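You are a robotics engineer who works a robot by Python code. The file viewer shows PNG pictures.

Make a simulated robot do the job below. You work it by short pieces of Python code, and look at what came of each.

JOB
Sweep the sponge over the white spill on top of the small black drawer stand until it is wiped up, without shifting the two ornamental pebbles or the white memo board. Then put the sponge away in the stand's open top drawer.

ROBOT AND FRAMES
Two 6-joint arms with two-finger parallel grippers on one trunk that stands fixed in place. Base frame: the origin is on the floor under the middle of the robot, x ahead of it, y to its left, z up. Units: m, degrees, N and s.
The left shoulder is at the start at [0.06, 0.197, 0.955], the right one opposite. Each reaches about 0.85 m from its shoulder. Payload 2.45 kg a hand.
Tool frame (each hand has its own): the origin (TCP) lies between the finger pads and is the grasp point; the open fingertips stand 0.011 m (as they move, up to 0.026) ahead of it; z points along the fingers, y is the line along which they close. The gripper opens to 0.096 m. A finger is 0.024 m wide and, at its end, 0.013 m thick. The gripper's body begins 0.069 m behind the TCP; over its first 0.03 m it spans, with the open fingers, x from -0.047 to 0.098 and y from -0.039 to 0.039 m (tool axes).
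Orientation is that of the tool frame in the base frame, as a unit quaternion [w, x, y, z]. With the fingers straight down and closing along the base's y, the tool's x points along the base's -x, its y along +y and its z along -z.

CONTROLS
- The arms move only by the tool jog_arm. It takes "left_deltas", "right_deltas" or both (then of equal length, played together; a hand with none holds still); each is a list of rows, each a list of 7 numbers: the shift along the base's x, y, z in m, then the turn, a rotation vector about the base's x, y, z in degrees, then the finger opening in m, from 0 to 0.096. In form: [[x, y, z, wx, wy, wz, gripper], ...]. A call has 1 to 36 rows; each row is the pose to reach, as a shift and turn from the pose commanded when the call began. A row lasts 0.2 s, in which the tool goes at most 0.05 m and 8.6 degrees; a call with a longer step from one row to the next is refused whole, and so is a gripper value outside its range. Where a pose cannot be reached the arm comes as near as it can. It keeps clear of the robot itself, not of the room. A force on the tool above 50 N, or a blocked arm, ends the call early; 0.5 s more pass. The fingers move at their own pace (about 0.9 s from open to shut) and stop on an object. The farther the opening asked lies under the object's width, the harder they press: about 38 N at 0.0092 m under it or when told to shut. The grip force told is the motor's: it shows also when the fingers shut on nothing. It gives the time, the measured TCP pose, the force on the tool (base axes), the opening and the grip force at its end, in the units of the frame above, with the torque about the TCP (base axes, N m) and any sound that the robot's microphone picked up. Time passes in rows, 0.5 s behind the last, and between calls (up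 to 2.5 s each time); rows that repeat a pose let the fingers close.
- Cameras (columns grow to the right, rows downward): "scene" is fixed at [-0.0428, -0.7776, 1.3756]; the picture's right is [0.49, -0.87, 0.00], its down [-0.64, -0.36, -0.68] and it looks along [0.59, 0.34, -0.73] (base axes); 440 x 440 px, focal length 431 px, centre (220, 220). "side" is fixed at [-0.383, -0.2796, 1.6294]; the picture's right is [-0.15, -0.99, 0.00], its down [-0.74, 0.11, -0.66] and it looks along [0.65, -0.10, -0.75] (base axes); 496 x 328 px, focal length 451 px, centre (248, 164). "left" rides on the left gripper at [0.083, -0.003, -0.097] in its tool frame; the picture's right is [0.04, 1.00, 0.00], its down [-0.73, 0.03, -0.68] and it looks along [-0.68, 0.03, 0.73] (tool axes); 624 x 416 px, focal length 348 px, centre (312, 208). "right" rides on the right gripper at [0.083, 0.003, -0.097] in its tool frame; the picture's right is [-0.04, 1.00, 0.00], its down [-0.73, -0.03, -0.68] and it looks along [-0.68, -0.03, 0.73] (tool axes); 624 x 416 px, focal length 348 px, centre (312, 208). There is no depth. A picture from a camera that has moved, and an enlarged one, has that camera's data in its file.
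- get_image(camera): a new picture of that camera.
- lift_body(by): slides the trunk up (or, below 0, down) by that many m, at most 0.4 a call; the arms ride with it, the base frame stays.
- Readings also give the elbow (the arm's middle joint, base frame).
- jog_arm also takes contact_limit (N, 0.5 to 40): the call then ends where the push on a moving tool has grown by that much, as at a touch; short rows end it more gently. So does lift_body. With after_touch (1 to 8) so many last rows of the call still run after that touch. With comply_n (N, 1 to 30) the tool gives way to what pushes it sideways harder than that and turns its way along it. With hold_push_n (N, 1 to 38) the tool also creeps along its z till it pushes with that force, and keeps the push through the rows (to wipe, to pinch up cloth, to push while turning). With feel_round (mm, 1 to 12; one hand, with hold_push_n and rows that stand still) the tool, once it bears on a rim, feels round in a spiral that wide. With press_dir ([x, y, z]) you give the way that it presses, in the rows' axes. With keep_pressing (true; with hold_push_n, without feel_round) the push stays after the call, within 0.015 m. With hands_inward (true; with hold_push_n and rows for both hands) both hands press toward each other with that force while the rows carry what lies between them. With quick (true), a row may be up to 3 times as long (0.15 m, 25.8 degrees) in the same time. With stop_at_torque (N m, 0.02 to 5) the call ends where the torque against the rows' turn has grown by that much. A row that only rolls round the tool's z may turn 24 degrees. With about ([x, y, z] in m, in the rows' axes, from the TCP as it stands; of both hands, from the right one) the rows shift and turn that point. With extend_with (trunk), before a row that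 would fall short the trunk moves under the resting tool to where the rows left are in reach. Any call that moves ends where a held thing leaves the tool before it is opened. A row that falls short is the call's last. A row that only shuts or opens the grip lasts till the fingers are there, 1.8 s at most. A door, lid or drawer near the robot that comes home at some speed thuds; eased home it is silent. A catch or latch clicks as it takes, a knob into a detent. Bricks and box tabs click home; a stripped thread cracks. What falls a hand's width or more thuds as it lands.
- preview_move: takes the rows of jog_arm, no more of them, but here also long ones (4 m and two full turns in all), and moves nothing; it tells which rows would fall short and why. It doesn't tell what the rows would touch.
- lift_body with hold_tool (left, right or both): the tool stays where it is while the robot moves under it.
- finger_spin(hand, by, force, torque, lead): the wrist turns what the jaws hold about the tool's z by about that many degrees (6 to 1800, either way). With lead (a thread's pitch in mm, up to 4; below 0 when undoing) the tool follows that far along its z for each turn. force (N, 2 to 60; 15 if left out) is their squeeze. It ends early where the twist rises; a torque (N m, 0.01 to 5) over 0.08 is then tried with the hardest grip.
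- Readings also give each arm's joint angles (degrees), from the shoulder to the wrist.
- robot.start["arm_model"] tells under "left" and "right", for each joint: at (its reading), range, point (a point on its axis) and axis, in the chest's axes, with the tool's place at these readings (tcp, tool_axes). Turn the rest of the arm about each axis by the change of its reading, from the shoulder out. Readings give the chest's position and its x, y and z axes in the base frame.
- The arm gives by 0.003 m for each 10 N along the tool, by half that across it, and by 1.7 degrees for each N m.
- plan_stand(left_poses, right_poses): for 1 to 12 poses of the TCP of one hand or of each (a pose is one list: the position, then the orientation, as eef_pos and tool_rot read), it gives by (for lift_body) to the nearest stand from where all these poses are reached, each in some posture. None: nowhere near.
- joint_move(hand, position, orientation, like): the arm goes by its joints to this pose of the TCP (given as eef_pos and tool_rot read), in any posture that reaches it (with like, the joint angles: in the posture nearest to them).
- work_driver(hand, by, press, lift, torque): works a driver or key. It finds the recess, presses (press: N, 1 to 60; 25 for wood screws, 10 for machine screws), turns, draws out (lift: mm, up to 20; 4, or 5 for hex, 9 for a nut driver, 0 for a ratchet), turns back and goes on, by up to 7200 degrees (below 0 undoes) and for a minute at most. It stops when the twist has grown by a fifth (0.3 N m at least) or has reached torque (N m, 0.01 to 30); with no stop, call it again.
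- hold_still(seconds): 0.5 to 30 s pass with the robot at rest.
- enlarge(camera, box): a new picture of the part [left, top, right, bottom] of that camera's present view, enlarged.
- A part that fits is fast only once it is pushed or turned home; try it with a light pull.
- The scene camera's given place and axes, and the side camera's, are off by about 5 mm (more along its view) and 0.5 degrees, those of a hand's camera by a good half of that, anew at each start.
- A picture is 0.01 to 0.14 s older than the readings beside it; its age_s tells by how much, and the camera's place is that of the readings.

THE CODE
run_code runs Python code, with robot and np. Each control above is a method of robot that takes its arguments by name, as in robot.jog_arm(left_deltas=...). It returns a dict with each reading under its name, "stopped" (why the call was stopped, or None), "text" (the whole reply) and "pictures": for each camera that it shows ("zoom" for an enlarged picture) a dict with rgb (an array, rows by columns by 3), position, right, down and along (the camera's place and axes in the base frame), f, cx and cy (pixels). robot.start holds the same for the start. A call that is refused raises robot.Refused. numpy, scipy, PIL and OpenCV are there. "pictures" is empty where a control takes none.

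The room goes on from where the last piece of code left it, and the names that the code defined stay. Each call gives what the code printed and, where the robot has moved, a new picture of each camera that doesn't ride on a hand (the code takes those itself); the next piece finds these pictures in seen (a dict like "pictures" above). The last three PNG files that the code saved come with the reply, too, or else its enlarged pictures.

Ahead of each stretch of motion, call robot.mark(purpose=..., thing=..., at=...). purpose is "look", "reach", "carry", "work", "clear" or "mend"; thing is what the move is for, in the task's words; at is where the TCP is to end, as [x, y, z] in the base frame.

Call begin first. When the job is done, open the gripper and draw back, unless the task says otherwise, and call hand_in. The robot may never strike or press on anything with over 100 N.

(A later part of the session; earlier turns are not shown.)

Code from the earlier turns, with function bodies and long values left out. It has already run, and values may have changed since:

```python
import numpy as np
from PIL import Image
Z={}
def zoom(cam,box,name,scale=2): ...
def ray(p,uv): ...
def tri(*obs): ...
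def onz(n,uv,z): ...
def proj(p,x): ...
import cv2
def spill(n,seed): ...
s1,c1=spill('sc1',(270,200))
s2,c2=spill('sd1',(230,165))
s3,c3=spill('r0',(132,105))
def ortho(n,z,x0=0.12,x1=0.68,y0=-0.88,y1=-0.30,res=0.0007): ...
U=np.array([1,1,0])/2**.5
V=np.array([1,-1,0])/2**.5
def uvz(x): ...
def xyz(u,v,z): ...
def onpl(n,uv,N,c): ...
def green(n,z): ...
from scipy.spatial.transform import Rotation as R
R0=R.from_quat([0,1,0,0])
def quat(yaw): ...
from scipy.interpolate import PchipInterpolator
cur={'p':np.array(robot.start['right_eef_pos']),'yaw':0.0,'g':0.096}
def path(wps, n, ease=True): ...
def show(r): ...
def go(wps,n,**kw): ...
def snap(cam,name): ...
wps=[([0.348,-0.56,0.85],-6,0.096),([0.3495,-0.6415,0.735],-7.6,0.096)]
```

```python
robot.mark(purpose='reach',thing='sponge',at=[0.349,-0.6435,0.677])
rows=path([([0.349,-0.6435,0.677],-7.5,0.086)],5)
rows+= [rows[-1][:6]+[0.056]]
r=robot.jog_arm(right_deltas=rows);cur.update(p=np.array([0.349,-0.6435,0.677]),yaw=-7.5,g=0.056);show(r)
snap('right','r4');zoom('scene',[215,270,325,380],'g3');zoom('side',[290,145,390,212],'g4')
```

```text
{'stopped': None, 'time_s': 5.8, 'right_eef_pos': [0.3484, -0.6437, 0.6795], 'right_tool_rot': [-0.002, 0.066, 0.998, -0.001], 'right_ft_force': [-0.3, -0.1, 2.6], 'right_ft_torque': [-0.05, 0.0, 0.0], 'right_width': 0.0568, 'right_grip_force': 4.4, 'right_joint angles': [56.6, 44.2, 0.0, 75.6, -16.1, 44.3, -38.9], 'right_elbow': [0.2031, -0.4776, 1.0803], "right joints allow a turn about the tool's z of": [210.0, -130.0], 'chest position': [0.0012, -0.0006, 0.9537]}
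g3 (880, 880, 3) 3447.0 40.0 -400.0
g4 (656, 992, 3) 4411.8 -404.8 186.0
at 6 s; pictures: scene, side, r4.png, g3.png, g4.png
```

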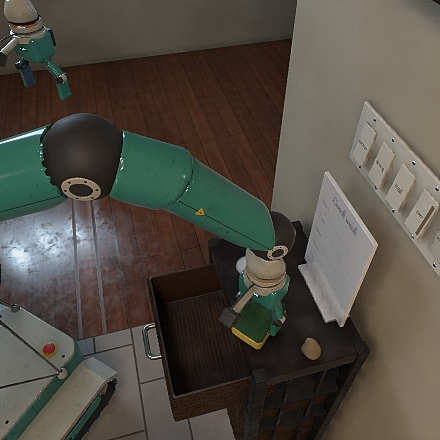

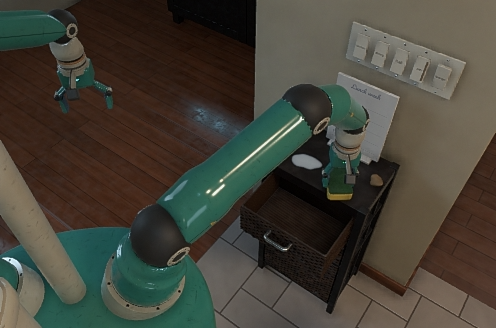

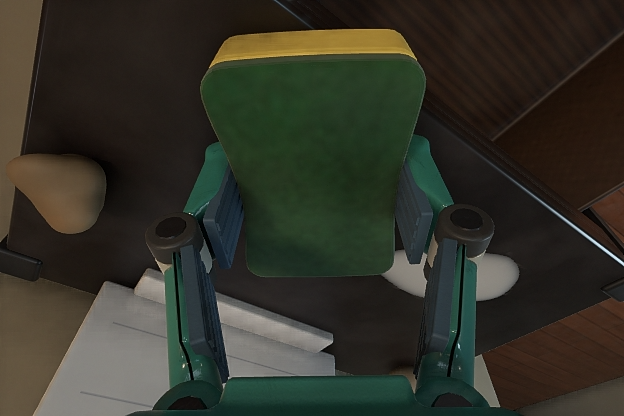

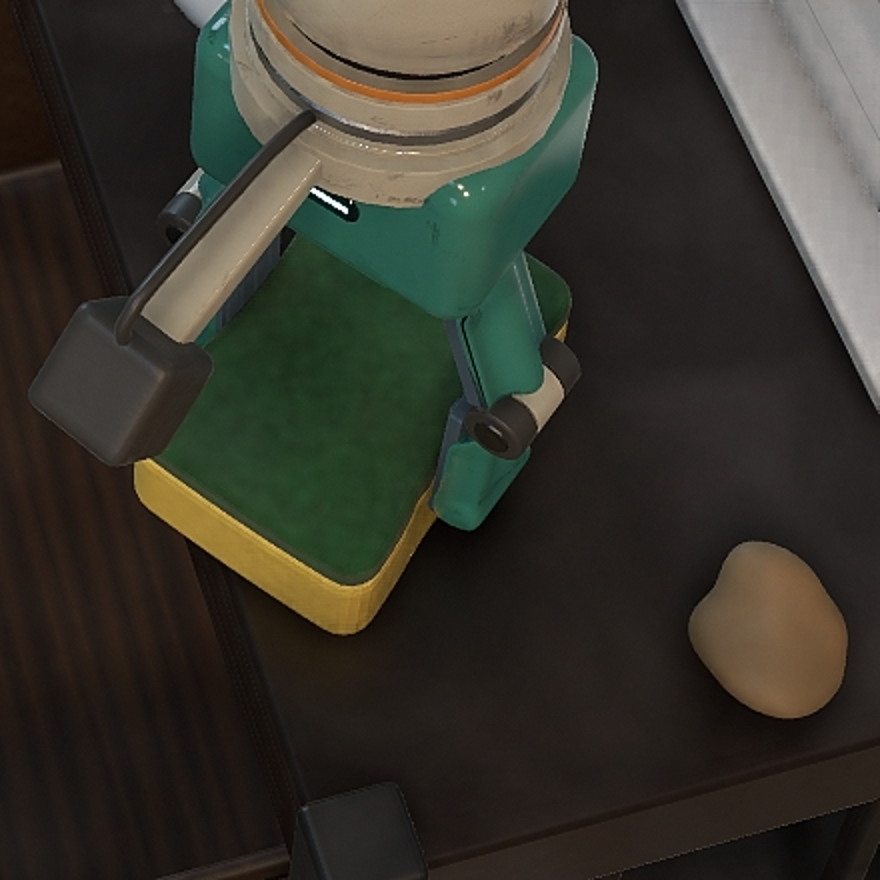

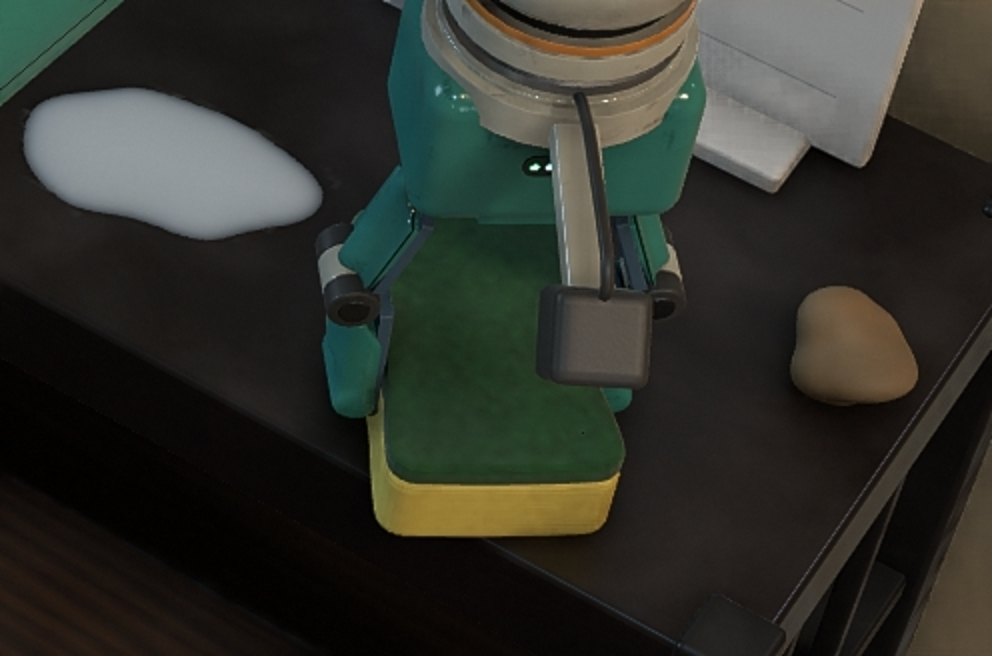

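```python
def totool(x,r):
    q=r['right_tool_rot'];return R.from_quat([*q[1:],q[0]]).inv().apply(np.array(x)-r['right_eef_pos']).round(4)
for a,b in [((32,398),(556,382)),((108,459),(645,385)),((158,355),(649,294)),((78,302),(560,291))]:
    t=tri(('g3',a),('g4',b));print(t,totool(t[0],r))
robot.mark(purpose='carry',thing='sponge',at=xyz(-0.178,0.728,0.681).tolist())
cur['g']=0.046
rows=[[0,0,0.001,0,0,0,0.046]]+path([(xyz(-0.200,0.708,0.689),-17,0.046),(xyz(-0.186,0.722,0.690),-36,0.046),(xyz(-0.178,0.728,0.681),-45,0.046)],7)
r=robot.jog_arm(right_deltas=rows);cur.update(p=xyz(-0.178,0.728,0.681),yaw=-45);show(r)
snap('right','r4');zoom('scene',[215,250,335,370],'g3');zoom('side',[280,135,390,212],'g4')
```

```text
(array([ 0.2486, -0.6099,  0.7861]), [0.0004, 0.0004]) [ 0.1038  0.0201 -0.1062]
(array([ 0.2426, -0.6297,  0.7892]), [0.0, 0.0]) [ 0.1071 -0.0003 -0.1093]
(array([ 0.2573, -0.632 ,  0.8065]), [0.0003, 0.0003]) [ 0.0923 -0.0007 -0.1266]
(array([ 0.2624, -0.6121,  0.8035]), [0.0007, 0.0007]) [ 0.0899  0.0197 -0.1237]
{'stopped': None, 'time_s': 8.4, 'right_eef_pos': [0.3874, -0.6413, 0.6839], 'right_tool_rot': [-0.001, 0.382, 0.924, -0.003], 'right_ft_force': [0.3, 0.2, 2.0], 'right_ft_torque': [0.0, -0.04, 0.0], 'right_width': 0.0478, 'right_grip_force': 6.6, 'right_joint angles': [52.8, 47.5, 0.0, 68.6, -16.4, 48.6, 1.3], 'right_elbow': [0.2218, -0.4674, 1.0679], "right joints allow a turn about the tool's z of": [170.0, -170.0], 'chest position': [0.0012, -0.0006, 0.9537]}
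g3 (880, 880, 3) 3159.8 36.6 -220.0
g4 (656, 992, 3) 3838.8 -245.2 247.0
at 8 s; pictures: scene, side, r4.png, g3.png, g4.png
```

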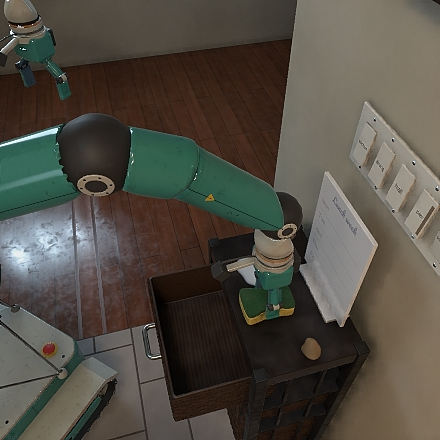

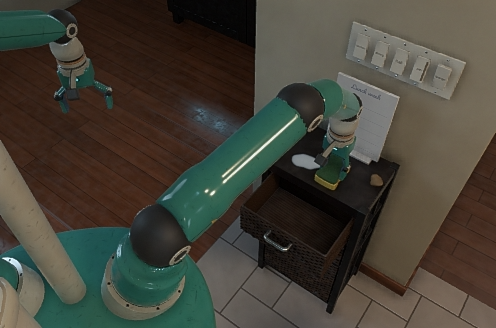

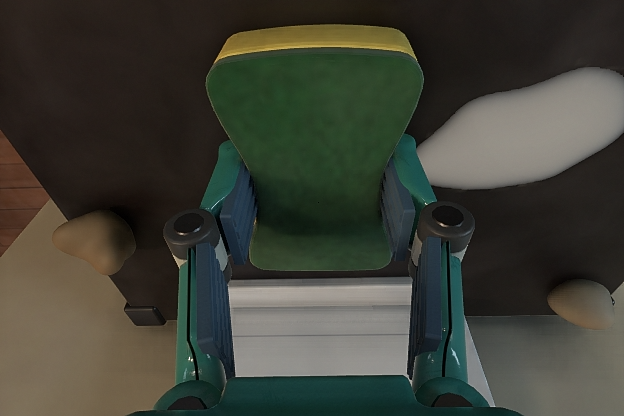

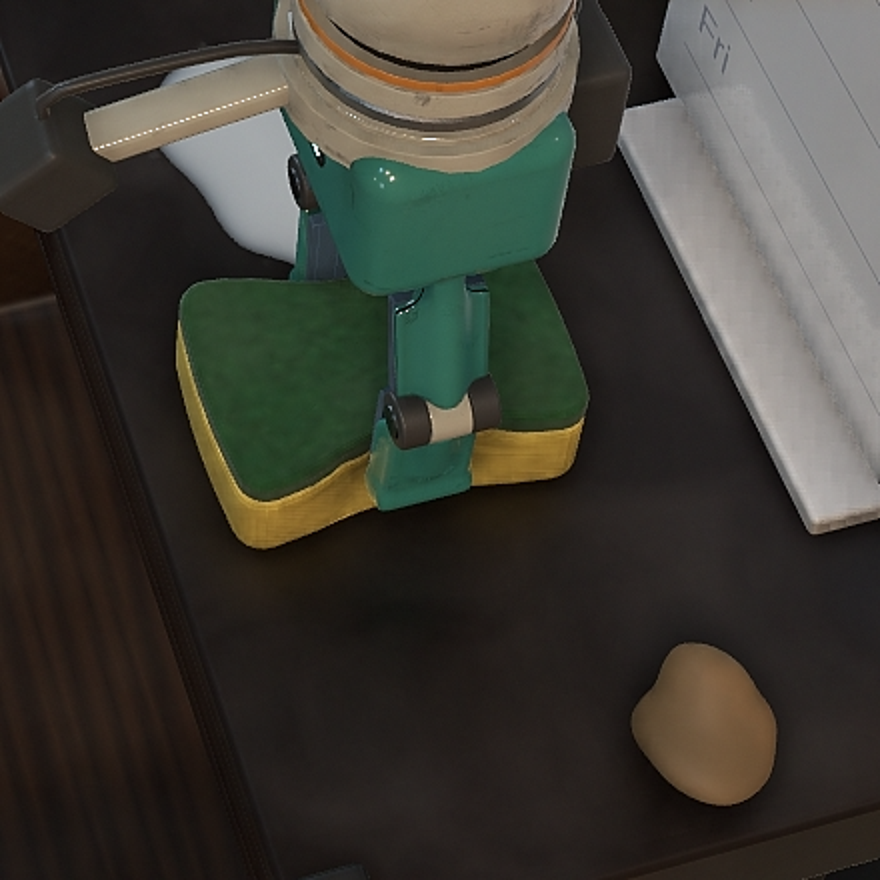

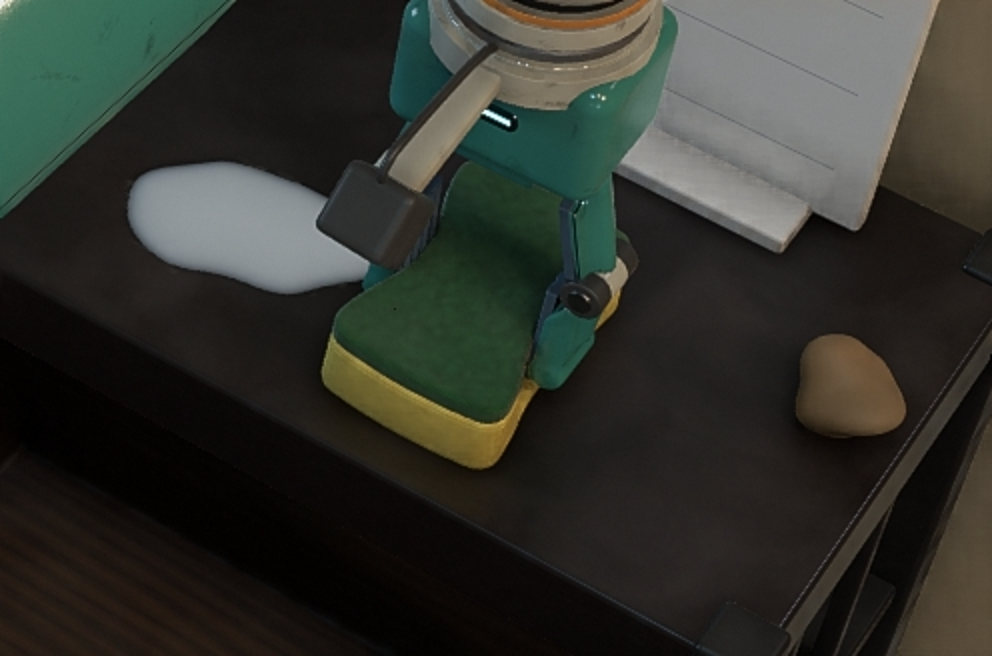

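```python
g=robot.get_image(camera='right');print(g.keys());print(g['text']);print(g['pictures']['right']['position'])
t=tri(('g3',(381,510)),('g4',(553,390)));print('tip',t,totool(t[0],r))
t=tri(('g3',(258,548)),('g4',(488,469)));print('sponge bottom',t,totool(t[0],r))
t=tri(('g3',(257,500)),('g4',(497,425)));print('green edge',t,totool(t[0],r))
print([uvz(onz('r4',q,0.648)) for q in [(418,155),(480,95),(590,67),(470,190),(560,178)]])
```

```text
dict_keys(['stopped', 'text', 'taken', 'pictures'])
taken
[ 0.3321 -0.5798  0.7804]
tip (array([ 0.3568, -0.651 ,  0.6583]), [0.0007, 0.0007]) [ 0.0148 -0.0283  0.0258]
sponge bottom (array([ 0.3384, -0.626 ,  0.645 ]), [0.0005, 0.0005]) [ 0.0455 -0.0235  0.039 ]
green edge (array([ 0.3371, -0.6249,  0.6698]), [0.0004, 0.0004]) [ 0.0472 -0.0238  0.0142]
[array([-0.131 ,  0.7365,  0.648 ]), array([-0.1112,  0.7087,  0.648 ]), array([-0.0731,  0.6989,  0.648 ]), array([-0.1018,  0.7583,  0.648 ]), array([-0.0608,  0.7522,  0.648 ])]
at 8 s; pictures: none, as the robot has not moved
```

```python
end=xyz(-0.036,0.730,0.681)
robot.mark(purpose='work',thing='white spill',at=end.tolist())
rows=path([(end,-45,0.046)],13)
r=robot.jog_arm(right_deltas=rows,hold_push_n=4);cur['p']=end.copy();print(r['text']);print(uvz(r['right_eef_pos']))
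snap('right','r4');zoom('scene',[200,215,335,350],'g3');zoom('side',[265,120,390,205],'g4')
```

```text
time_s: 11.4
left_eef_pos: [0.5242, -0.011, 0.8725]
left_tool_rot: [0.0, -0.001, 1.0, 0.001]
left_ft_force: [0.4, -0.2, 0.0]
left_ft_torque: [0.0, -0.01, 0.0]
left_width: 0.0959
left_grip_force: 0.0
left_joint angles: [-27.7, 47.9, 0.0, 77.9, -19.5, 65.1, 37.7]
left_elbow: [0.3006, 0.1457, 1.1847]
right_eef_pos: [0.4894, -0.5415, 0.6804]
right_tool_rot: [-0.001, 0.38, 0.925, -0.004]
right_ft_force: [-0.9, -1.7, 3.2]
right_ft_torque: [-0.05, 0.05, 0.02]
right_width: 0.0478
right_grip_force: 7.3
right_joint angles: [38.3, 51.3, 0.0, 68.8, -21.5, 49.1, 19.3]
right_elbow: [0.2807, -0.4245, 1.0649]
right joints allow a turn about the tool's z of: [150.0, -190.0]
trunk travel left (down, up): [-0.43, 0.16]
chest position: [0.0011, -0.0006, 0.9536]
chest axes: [[1.0, 0.0, -0.0004], [0.0, 1.0, -0.0001], [0.0004, 0.0001, 1.0]]
[-0.0368  0.729   0.6804]
g3 (880, 880, 3) 2808.8 130.4 32.6
g4 (656, 992, 3) 3477.4 -117.6 339.6
at 11 s; pictures: scene, side, r4.png, g3.png, g4.png
```

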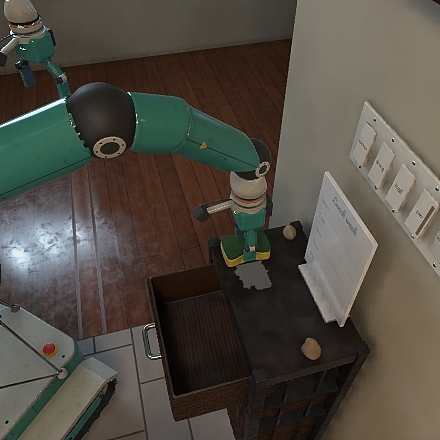

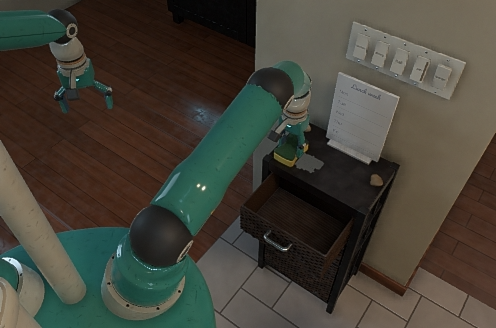

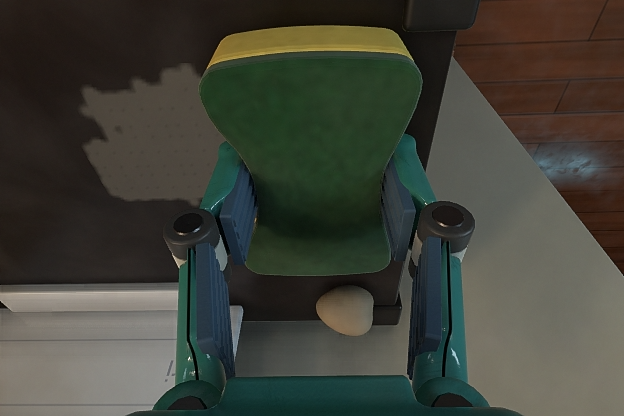

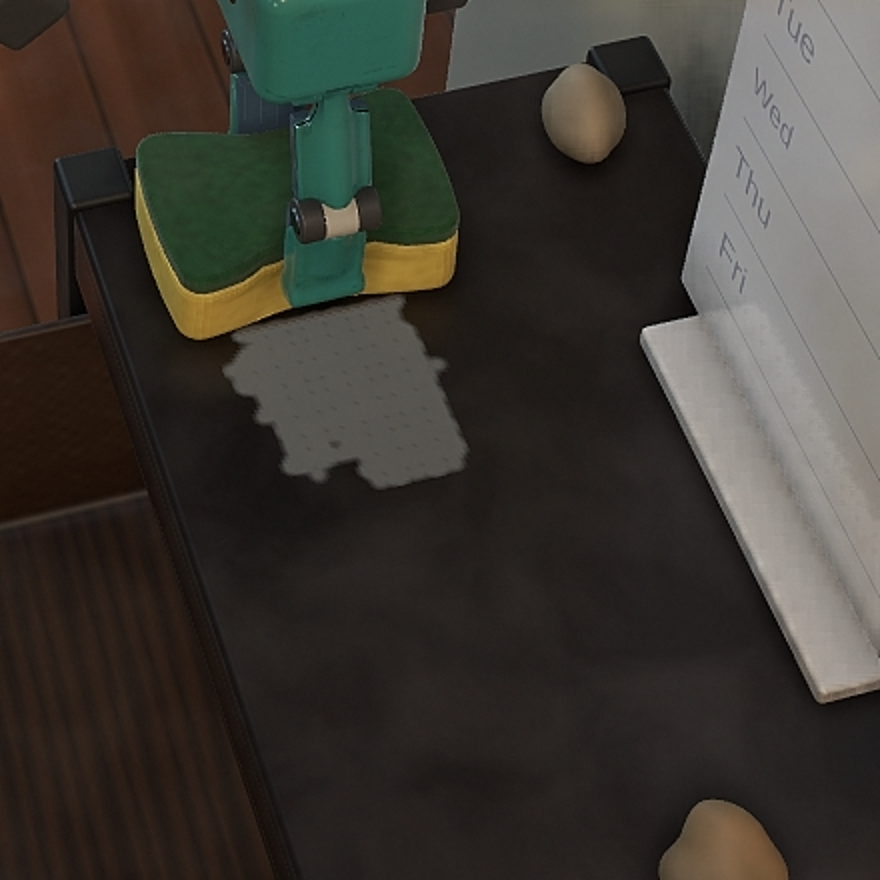

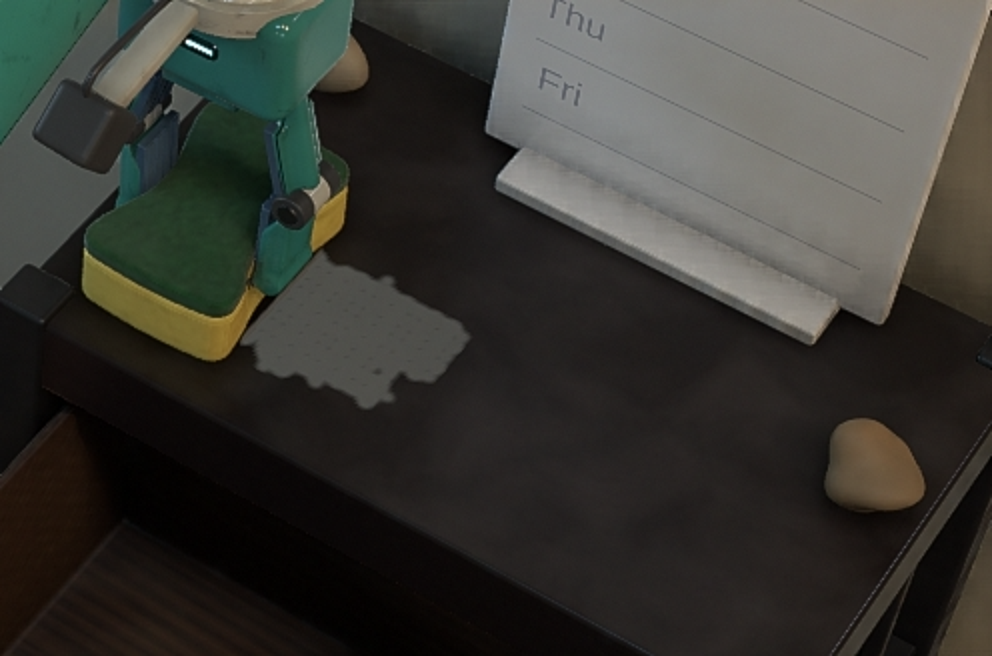

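```python
print([uvz(onz('r4',q,0.648)) for q in [(80,90),(190,63),(83,146),(112,197),(200,205)]])
end=xyz(-0.172,0.724,0.681)
robot.mark(purpose='work',thing='white spill',at=end.tolist())
rows=path([(xyz(-0.07,0.725,0.681),-45,0.046),(end,-45,0.046)],13)
r=robot.jog_arm(right_deltas=rows,hold_push_n=5);cur['p']=end.copy();show(r);print(uvz(r['right_eef_pos']))
snap('right','r4');zoom('scene',[200,215,335,350],'g3');zoom('side',[265,120,390,205],'g4')
```

```text
[array([-0.1269,  0.7019,  0.648 ]), array([-0.0808,  0.6929,  0.648 ]), array([-0.1381,  0.7271,  0.648 ]), array([-0.138 ,  0.7569,  0.648 ]), array([-0.0952,  0.7636,  0.648 ])]
{'stopped': None, 'time_s': 14.4, 'right_eef_pos': [0.3909, -0.6317, 0.6791], 'right_tool_rot': [0.002, 0.382, 0.924, 0.002], 'right_ft_force': [1.4, 2.7, 4.2], 'right_ft_torque': [0.05, -0.07, -0.04], 'right_width': 0.0478, 'right_grip_force': 6.4, 'right_joint angles': [52.3, 47.4, 0.0, 70.4, -16.3, 47.2, 2.1], 'right_elbow': [0.2246, -0.467, 1.0738], "right joints allow a turn about the tool's z of": [170.0, -170.0], 'chest position': [0.0011, -0.0004, 0.9537]}
[-0.1703  0.7231  0.6791]
g3 (880, 880, 3) 2808.8 130.4 32.6
g4 (656, 992, 3) 3477.4 -117.6 339.6
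at 14 s; pictures: scene, side, r4.png, g3.png, g4.png
```

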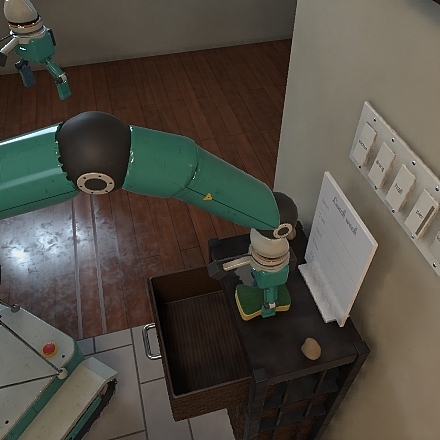

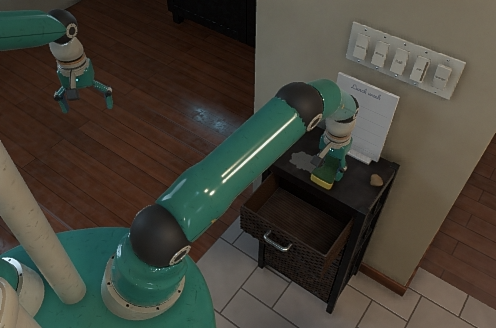

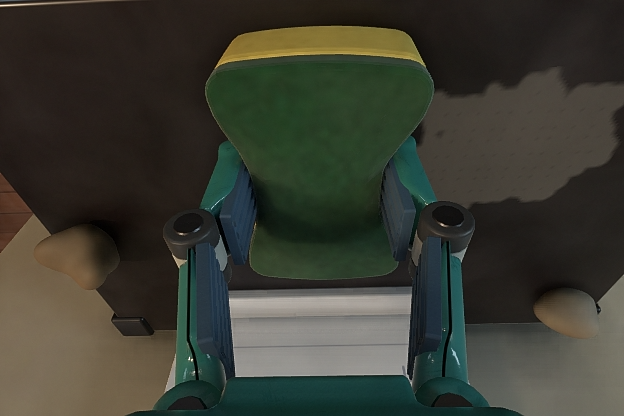

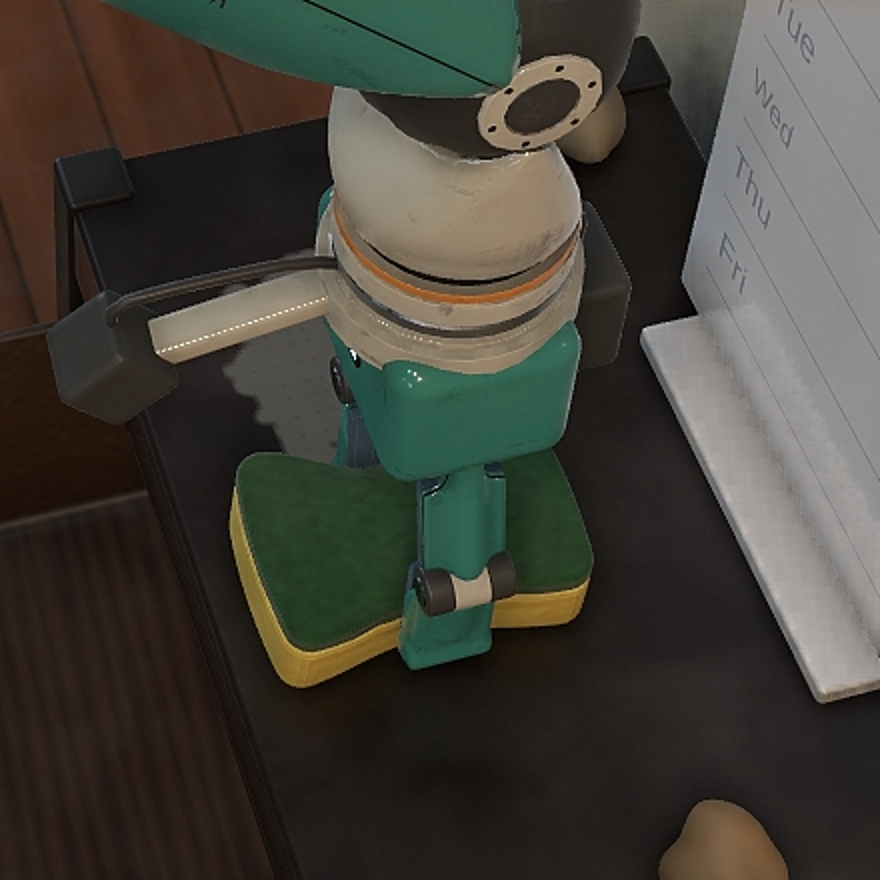

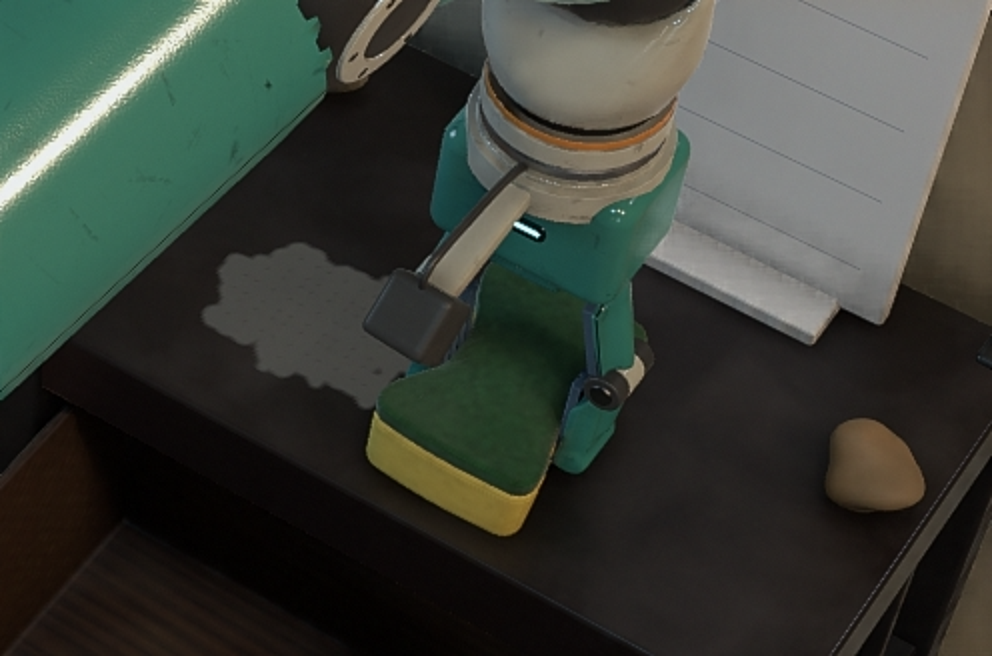

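```python
print([uvz(onz('g4',q,0.647)) for q in [(203,315),(228,254),(298,243),(260,368),(368,407)]])
def film():
    im=Z['g4']['rgb'].astype(float)
    print('film',im[280:340,260:340].mean((0,1)).round(1),im[265:300,228:255].mean((0,1)).round(1),'bg',im[190:230,250:330].mean((0,1)).round(1))
film()
far=xyz(-0.036,0.729,0.681);near=xyz(-0.172,0.725,0.681)
def there_and_back(n=10):
    p0=cur['p'].copy();rows=[]
    for a,b in [(p0,far),(far,near)]:
        for t in np.arange(1,n+1)/n:
            s=0.4*t+0.6*(3*t*t-2*t**3);rows.append([*(a+(b-a)*s-p0).tolist(),0,0,0,cur['g']])
    return rows
robot.mark(purpose='work',thing='white spill',at=near.tolist())
r=robot.jog_arm(right_deltas=there_and_back(11),hold_push_n=6);cur['p']=near.copy();show(r);print(uvz(r['right_eef_pos']))
snap('right','r4');zoom('scene',[200,215,335,350],'g3');zoom('side',[265,120,390,205],'g4');film()
```

```text
[array([-0.046 ,  0.6978,  0.647 ]), array([-0.0366,  0.7298,  0.647 ]), array([-0.055 ,  0.7507,  0.647 ]), array([-0.0775,  0.6884,  0.647 ]), array([-0.1197,  0.6961,  0.647 ])]
film [69.4 69.3 65.6] [70.  69.9 66.2] bg [27.3 25.3 23.9]
{'stopped': None, 'time_s': 19.3, 'right_eef_pos': [0.3926, -0.6331, 0.6767], 'right_tool_rot': [0.002, 0.382, 0.924, 0.001], 'right_ft_force': [2.4, 2.6, 5.5], 'right_ft_torque': [0.09, -0.07, 0.01], 'right_width': 0.0478, 'right_grip_force': 7.7, 'right_joint angles': [52.3, 47.8, 0.0, 70.0, -16.2, 47.2, 2.0], 'right_elbow': [0.2267, -0.4643, 1.0657], "right joints allow a turn about the tool's z of": [170.0, -170.0], 'chest position': [0.0012, -0.0002, 0.9537]}
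[-0.1701  0.7253  0.6767]
g3 (880, 880, 3) 2808.8 130.4 32.6
g4 (656, 992, 3) 3477.4 -117.6 339.6
film [55.9 55.3 52.2] [55.7 55.1 51.9] bg [27.3 25.3 23.9]
at 19 s; pictures: scene, side, r4.png, g3.png, g4.png
```

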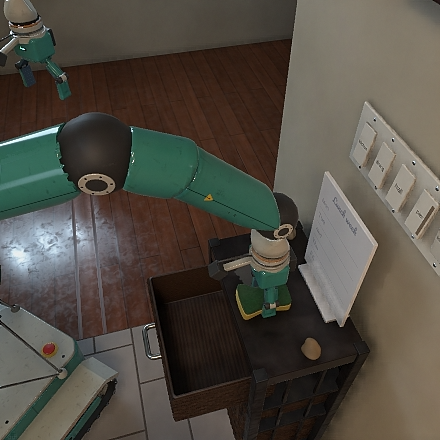

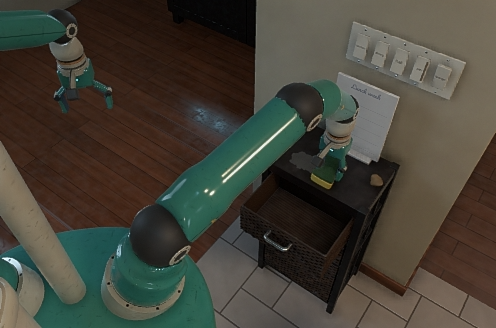

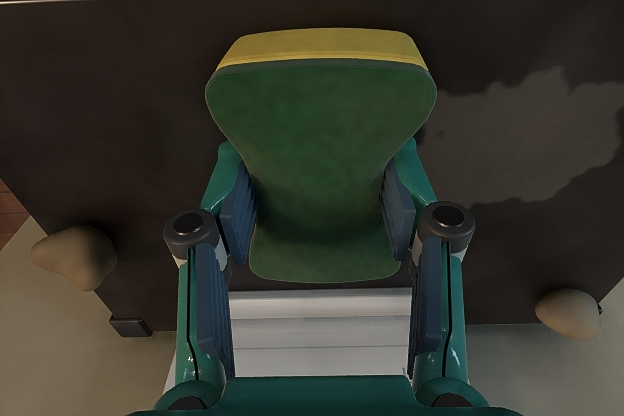

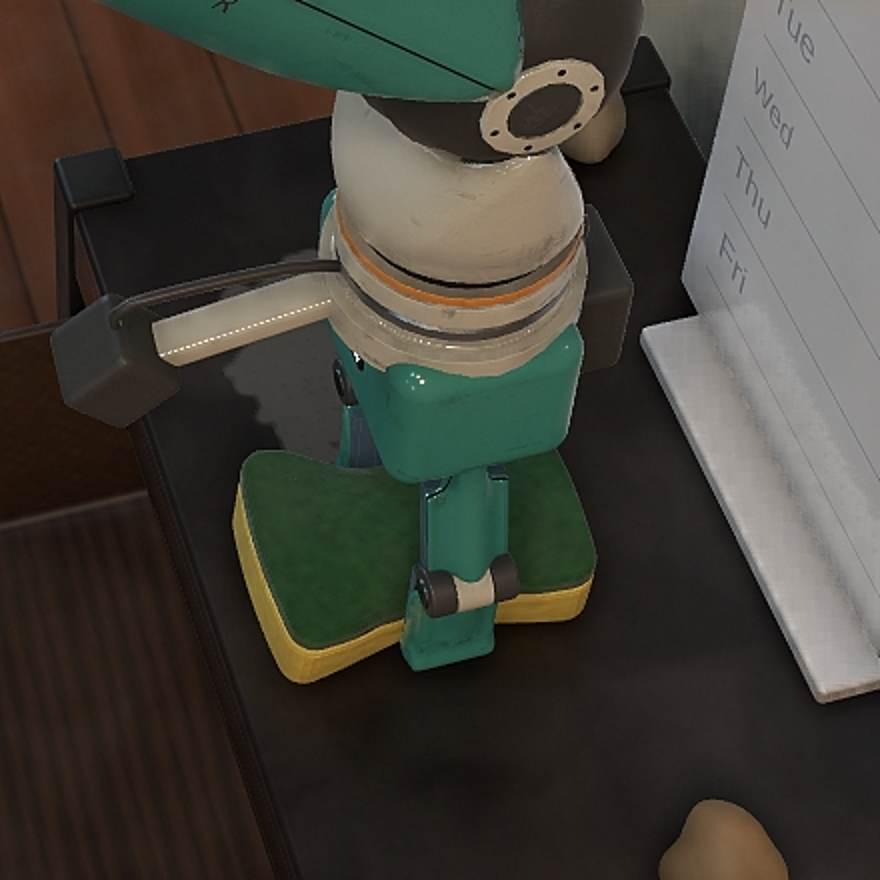

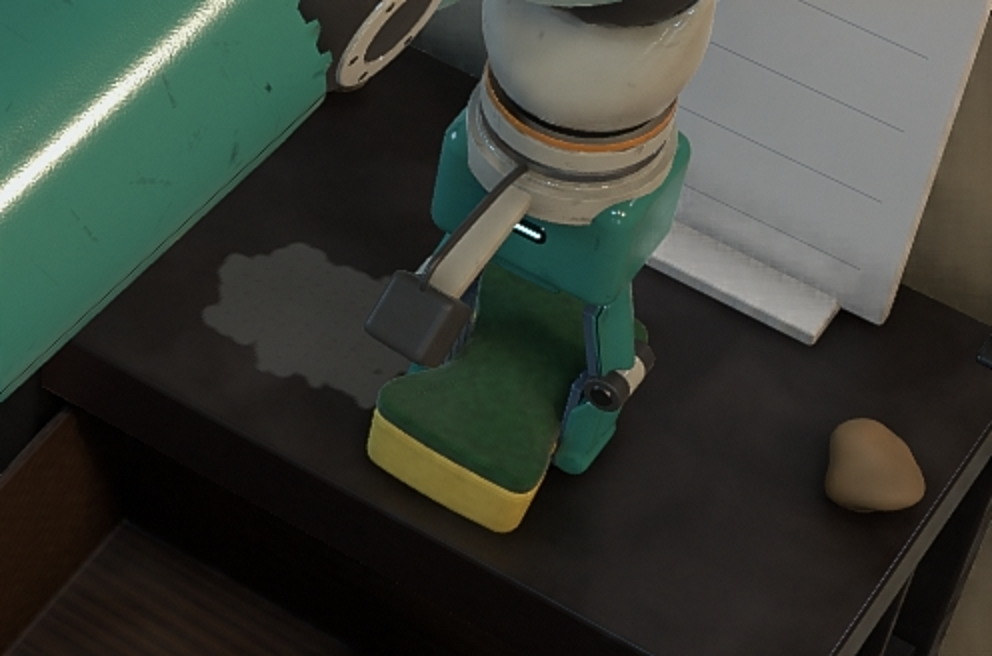

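```python
zoom('side',[265,120,390,205],'g4');film()
robot.mark(purpose='look',thing='white spill',at=r['right_eef_pos'])
r=robot.hold_still(seconds=2);show(r)
zoom('side',[265,120,390,205],'g4');film()
zoom('right',[400,50,624,220],'r5')
```

```text
g4 (656, 992, 3) 3477.4 -117.6 339.6
film [56.  55.3 52.3] [55.8 55.  51.9] bg [27.2 25.2 23.9]
{'stopped': None, 'time_s': 21.3, 'right_eef_pos': [0.3922, -0.6331, 0.6769], 'right_tool_rot': [0.002, 0.382, 0.924, 0.001], 'right_ft_force': [2.9, 2.1, 6.1], 'right_mean force': [2.66, 2.41, 5.55], 'right_ft_torque': [0.11, -0.07, 0.0], 'right_width': 0.0478, 'right_grip_force': 7.5, 'right_joint angles': [52.3, 47.7, 0.0, 70.1, -16.3, 47.1, 2.0], 'right_elbow': [0.2266, -0.4694, 1.0675], 'chest position': [0.0012, -0.0003, 0.9536]}
g4 (656, 992, 3) 3477.4 -117.6 339.6
film [51.5 50.5 47.7] [51.4 50.2 47.3] bg [27.3 25.3 23.9]
r5 (832, 1248, 3) 1701.8 -279.0 773.2
at 21 s; pictures: scene, side, g4.png, r5.png
```

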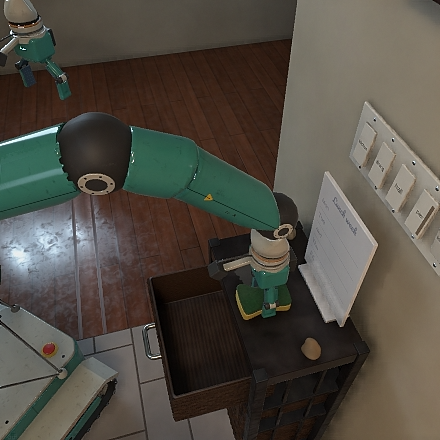

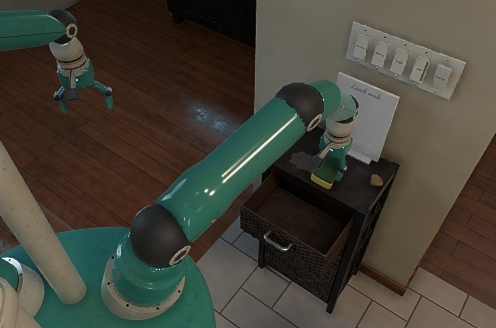

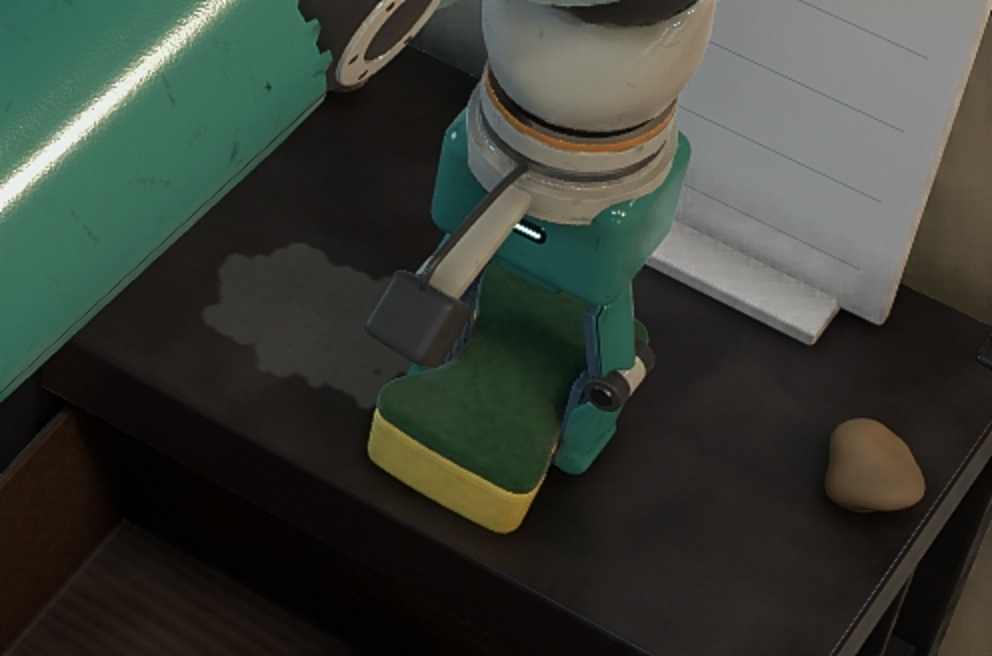

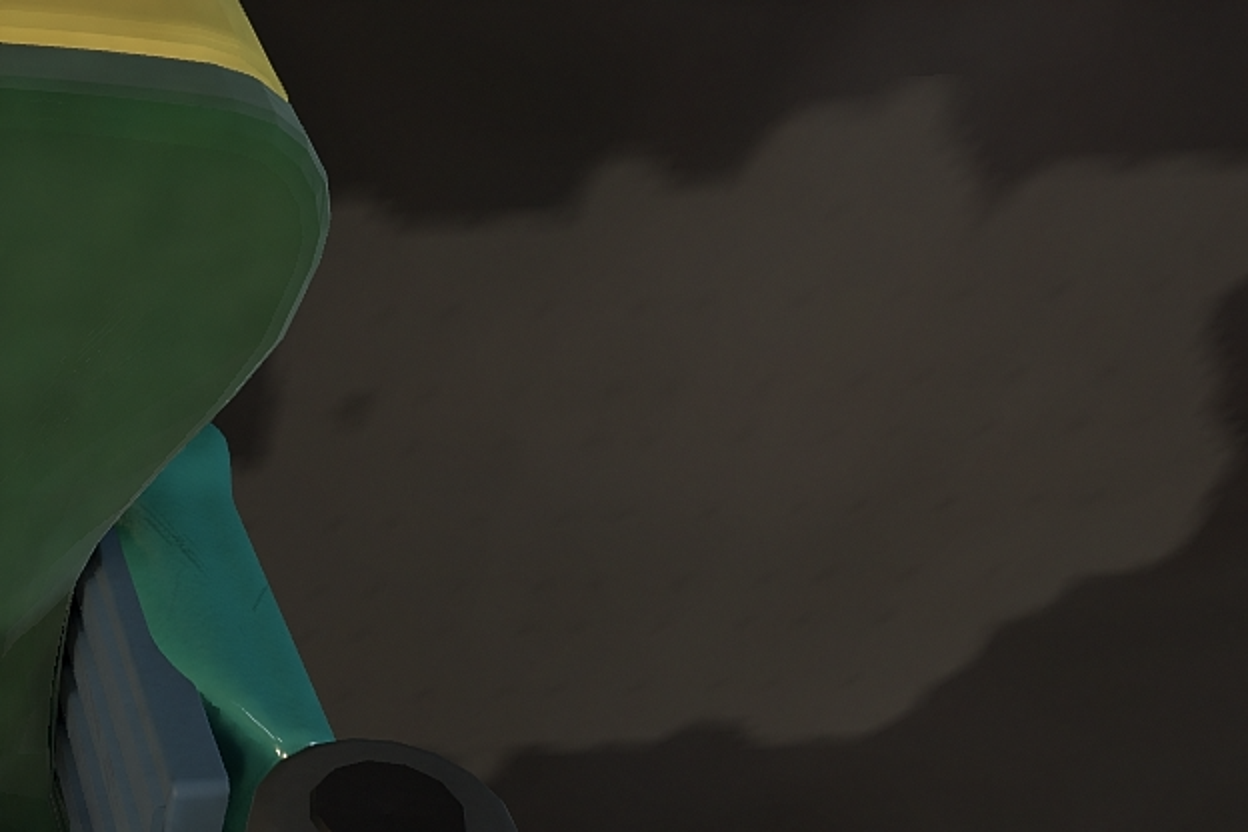

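```python
q=r['right_tool_rot'];Rt=R.from_quat([*q[1:],q[0]]);Y=Rt.apply([0,1,0])
for y in (-0.012,-0.02,-0.028):
    print(y,[totool(onpl('g3',uv,Y,np.array(r['right_eef_pos'])@Y+y),r) for uv in [(634,290),(620,362)]])
cur['p']=xyz(-0.172,0.725,0.674)
wps=[(xyz(-0.170,0.718,0.697),-45,0.046),(xyz(-0.160,0.66,0.712),-45,0.046),(xyz(-0.149,0.603,0.700),-45,0.046),(xyz(-0.146,0.589,0.66),-45,0.046),(xyz(-0.146,0.588,0.56),-45,0.046)]
rows=path(wps,14);print(np.array([uvz(cur['p']+x[:3]) for x in rows]))
pv=robot.preview_move(right_deltas=rows)['text'];print(pv)
if 'every row' in pv:
    robot.mark(purpose='carry',thing='sponge',at=xyz(-0.146,0.588,0.516).tolist())
    r=go(wps,14);print(uvz(r['right_eef_pos']))
    snap('right','r6');zoom('scene',[130,250,300,420],'g3');zoom('side',[230,150,380,260],'g4')
```

```text
-0.012 [array([-0.0403, -0.012 , -0.1138]), array([-0.0407, -0.012 , -0.0817])]
-0.02 [array([-0.0353, -0.02  , -0.1257]), array([-0.0357, -0.02  , -0.0943])]
-0.028 [array([-0.0304, -0.028 , -0.1376]), array([-0.0308, -0.028 , -0.1068])]
[[-0.1711  0.7224  0.688 ]
 [-0.1695  0.7159  0.6988]
 [-0.1667  0.7004  0.7058]
 [-0.1628  0.6764  0.7108]
 [-0.1585  0.6518  0.7117]
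 [-0.1533  0.6244  0.7078]
 [-0.1491  0.6034  0.7003]
 [-0.1467  0.5924  0.6795]
 [-0.146   0.5889  0.6532]
 [-0.146   0.5884  0.6301]
 [-0.146   0.5882  0.6086]
 [-0.146   0.5881  0.5892]
 [-0.146   0.588   0.5728]
 [-0.146   0.588   0.56  ]]
every row is in reach
time_s: 24.7
left_eef_pos: [0.5243, -0.0111, 0.8725]
left_tool_rot: [0.0, -0.001, 1.0, 0.001]
left_ft_force: [-0.3, 0.4, 0.6]
left_ft_torque: [0.03, 0.0, -0.01]
left_width: 0.0959
left_grip_force: 0.1
left_joint angles: [-27.7, 47.9, 0.0, 77.9, -19.5, 65.1, 37.7]
left_elbow: [0.3006, 0.1457, 1.1847]
right_eef_pos: [0.3104, -0.5171, 0.5604]
right_tool_rot: [-0.003, 0.382, 0.924, 0.001]
right_ft_force: [0.6, -0.1, 0.4]
right_ft_torque: [0.0, -0.01, 0.01]
right_width: 0.0472
right_grip_force: 5.5
right_joint angles: [55.2, 50.2, 0.0, 103.0, -47.9, 15.3, 35.0]
right_elbow: [0.2196, -0.4775, 1.0525]
right joints allow a turn about the tool's z of: [140.0, -210.0]
trunk travel left (down, up): [-0.43, 0.16]
chest position: [0.0013, -0.0007, 0.9536]
chest axes: [[1.0, 0.0, -0.0006], [0.0, 1.0, 0.0], [0.0006, 0.0, 1.0]]
[-0.1462  0.5851  0.5604]
g3 (880, 880, 3) 2230.4 465.8 -155.2
g4 (656, 992, 3) 2687.2 156.0 83.4
at 25 s; pictures: scene, side, r6.png, g3.png, g4.png
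```

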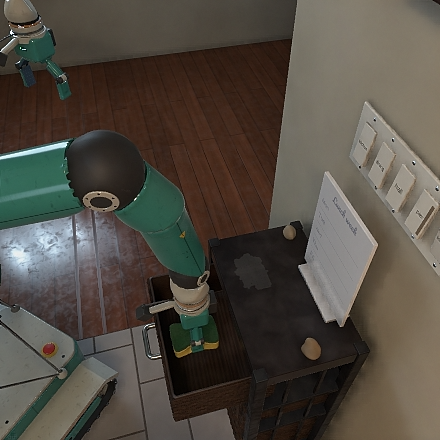

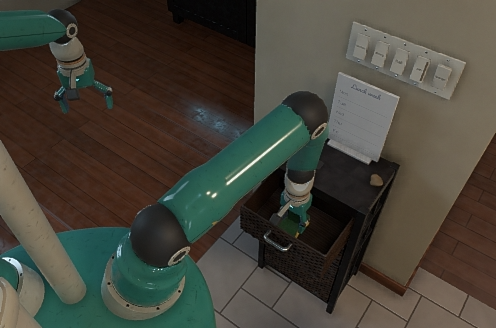

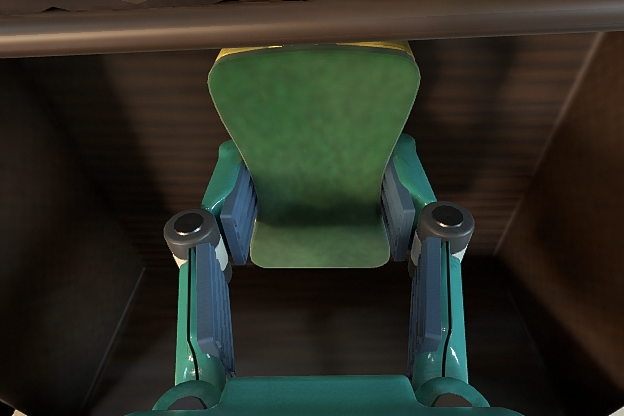

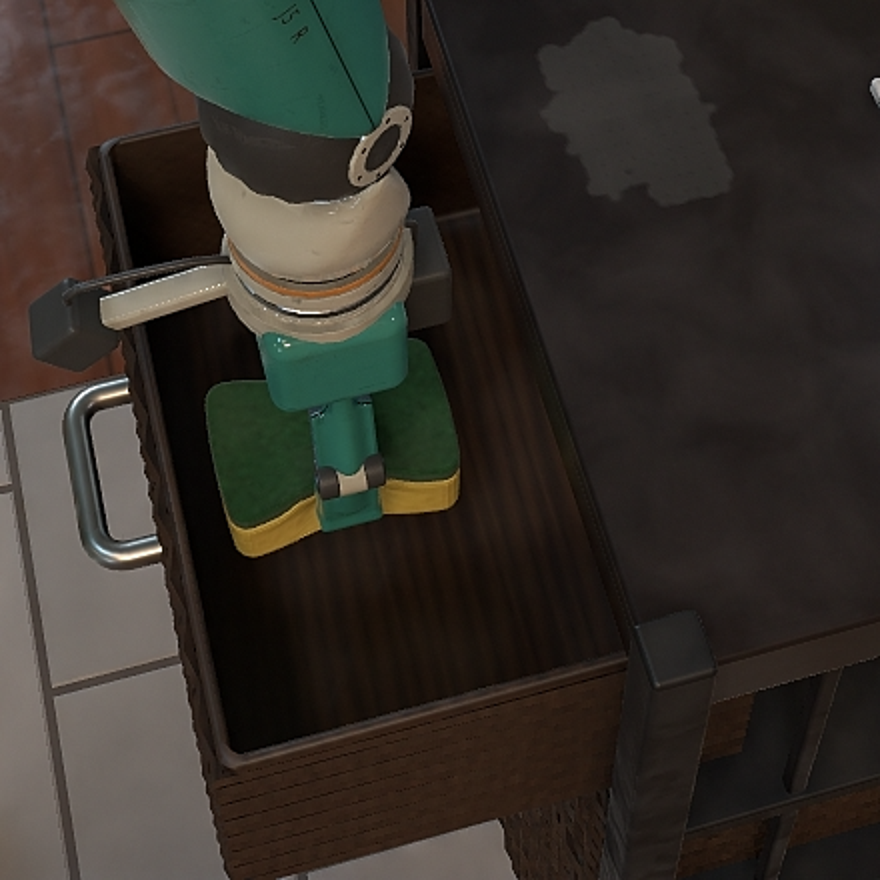

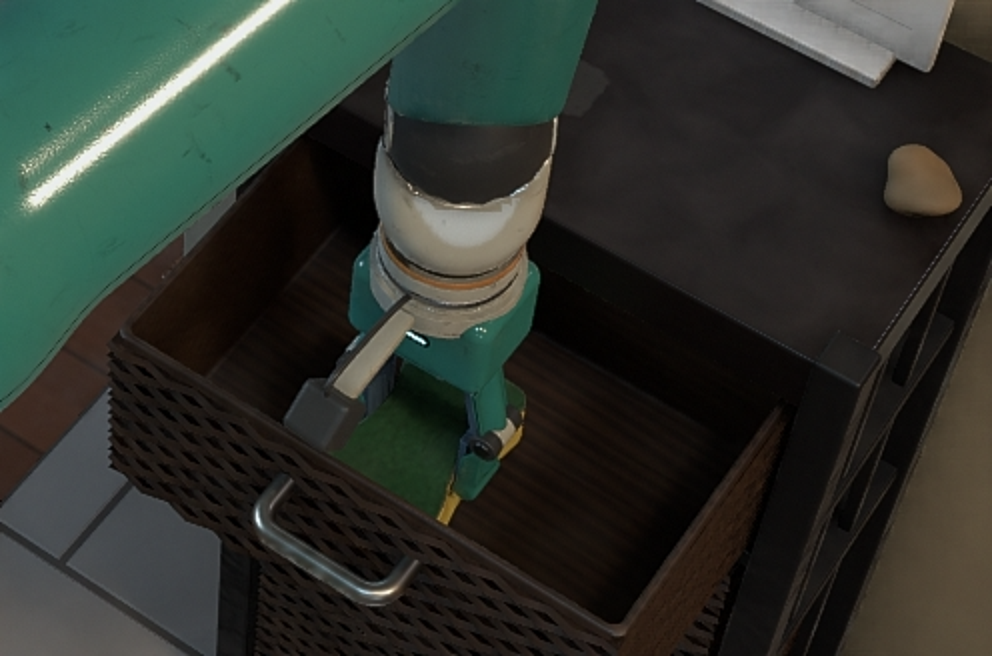

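```python
for z in (0.47,0.48,0.49):print(z,[uvz(onz('r6',q,z)) for q in [(144,267),(494,257),(603,35)]])
for z in (0.585,0.592,0.6):print(z,[uvz(onz('r6',q,z)) for q in [(312,44),(312,3)]],uvz(onz('g3',(165,440),z)),uvz(onz('g4',(370,477),z)))
print(robot.preview_move(right_deltas=path([(xyz(-0.146,0.592,0.508),-45,0.046)],8))['text'])
```

```text
0.47 [array([-0.2971,  0.7421,  0.47  ]), array([0.0023, 0.7406, 0.47  ]), array([0.0021, 0.566 , 0.47  ])]
0.48 [array([-0.2889,  0.7295,  0.48  ]), array([-0.0054,  0.7281,  0.48  ]), array([-0.0057,  0.5629,  0.48  ])]
0.49 [array([-0.2806,  0.717 ,  0.49  ]), array([-0.0132,  0.7156,  0.49  ]), array([-0.0134,  0.5597,  0.49  ])]
0.585 [array([-0.1432,  0.5288,  0.585 ]), array([-0.1429,  0.5216,  0.585 ])] [-0.1479  0.5173  0.585 ] [-0.1452  0.5257  0.585 ]
0.592 [array([-0.1431,  0.5267,  0.592 ]), array([-0.1428,  0.5201,  0.592 ])] [-0.1518  0.5174  0.592 ] [-0.1474  0.5217  0.592 ]
0.6 [array([-0.143 ,  0.5241,  0.6   ]), array([-0.1428,  0.5185,  0.6   ])] [-0.1562  0.5174  0.6   ] [-0.1498  0.5171  0.6   ]
every row is in reach
at 25 s; pictures: scene, side
```

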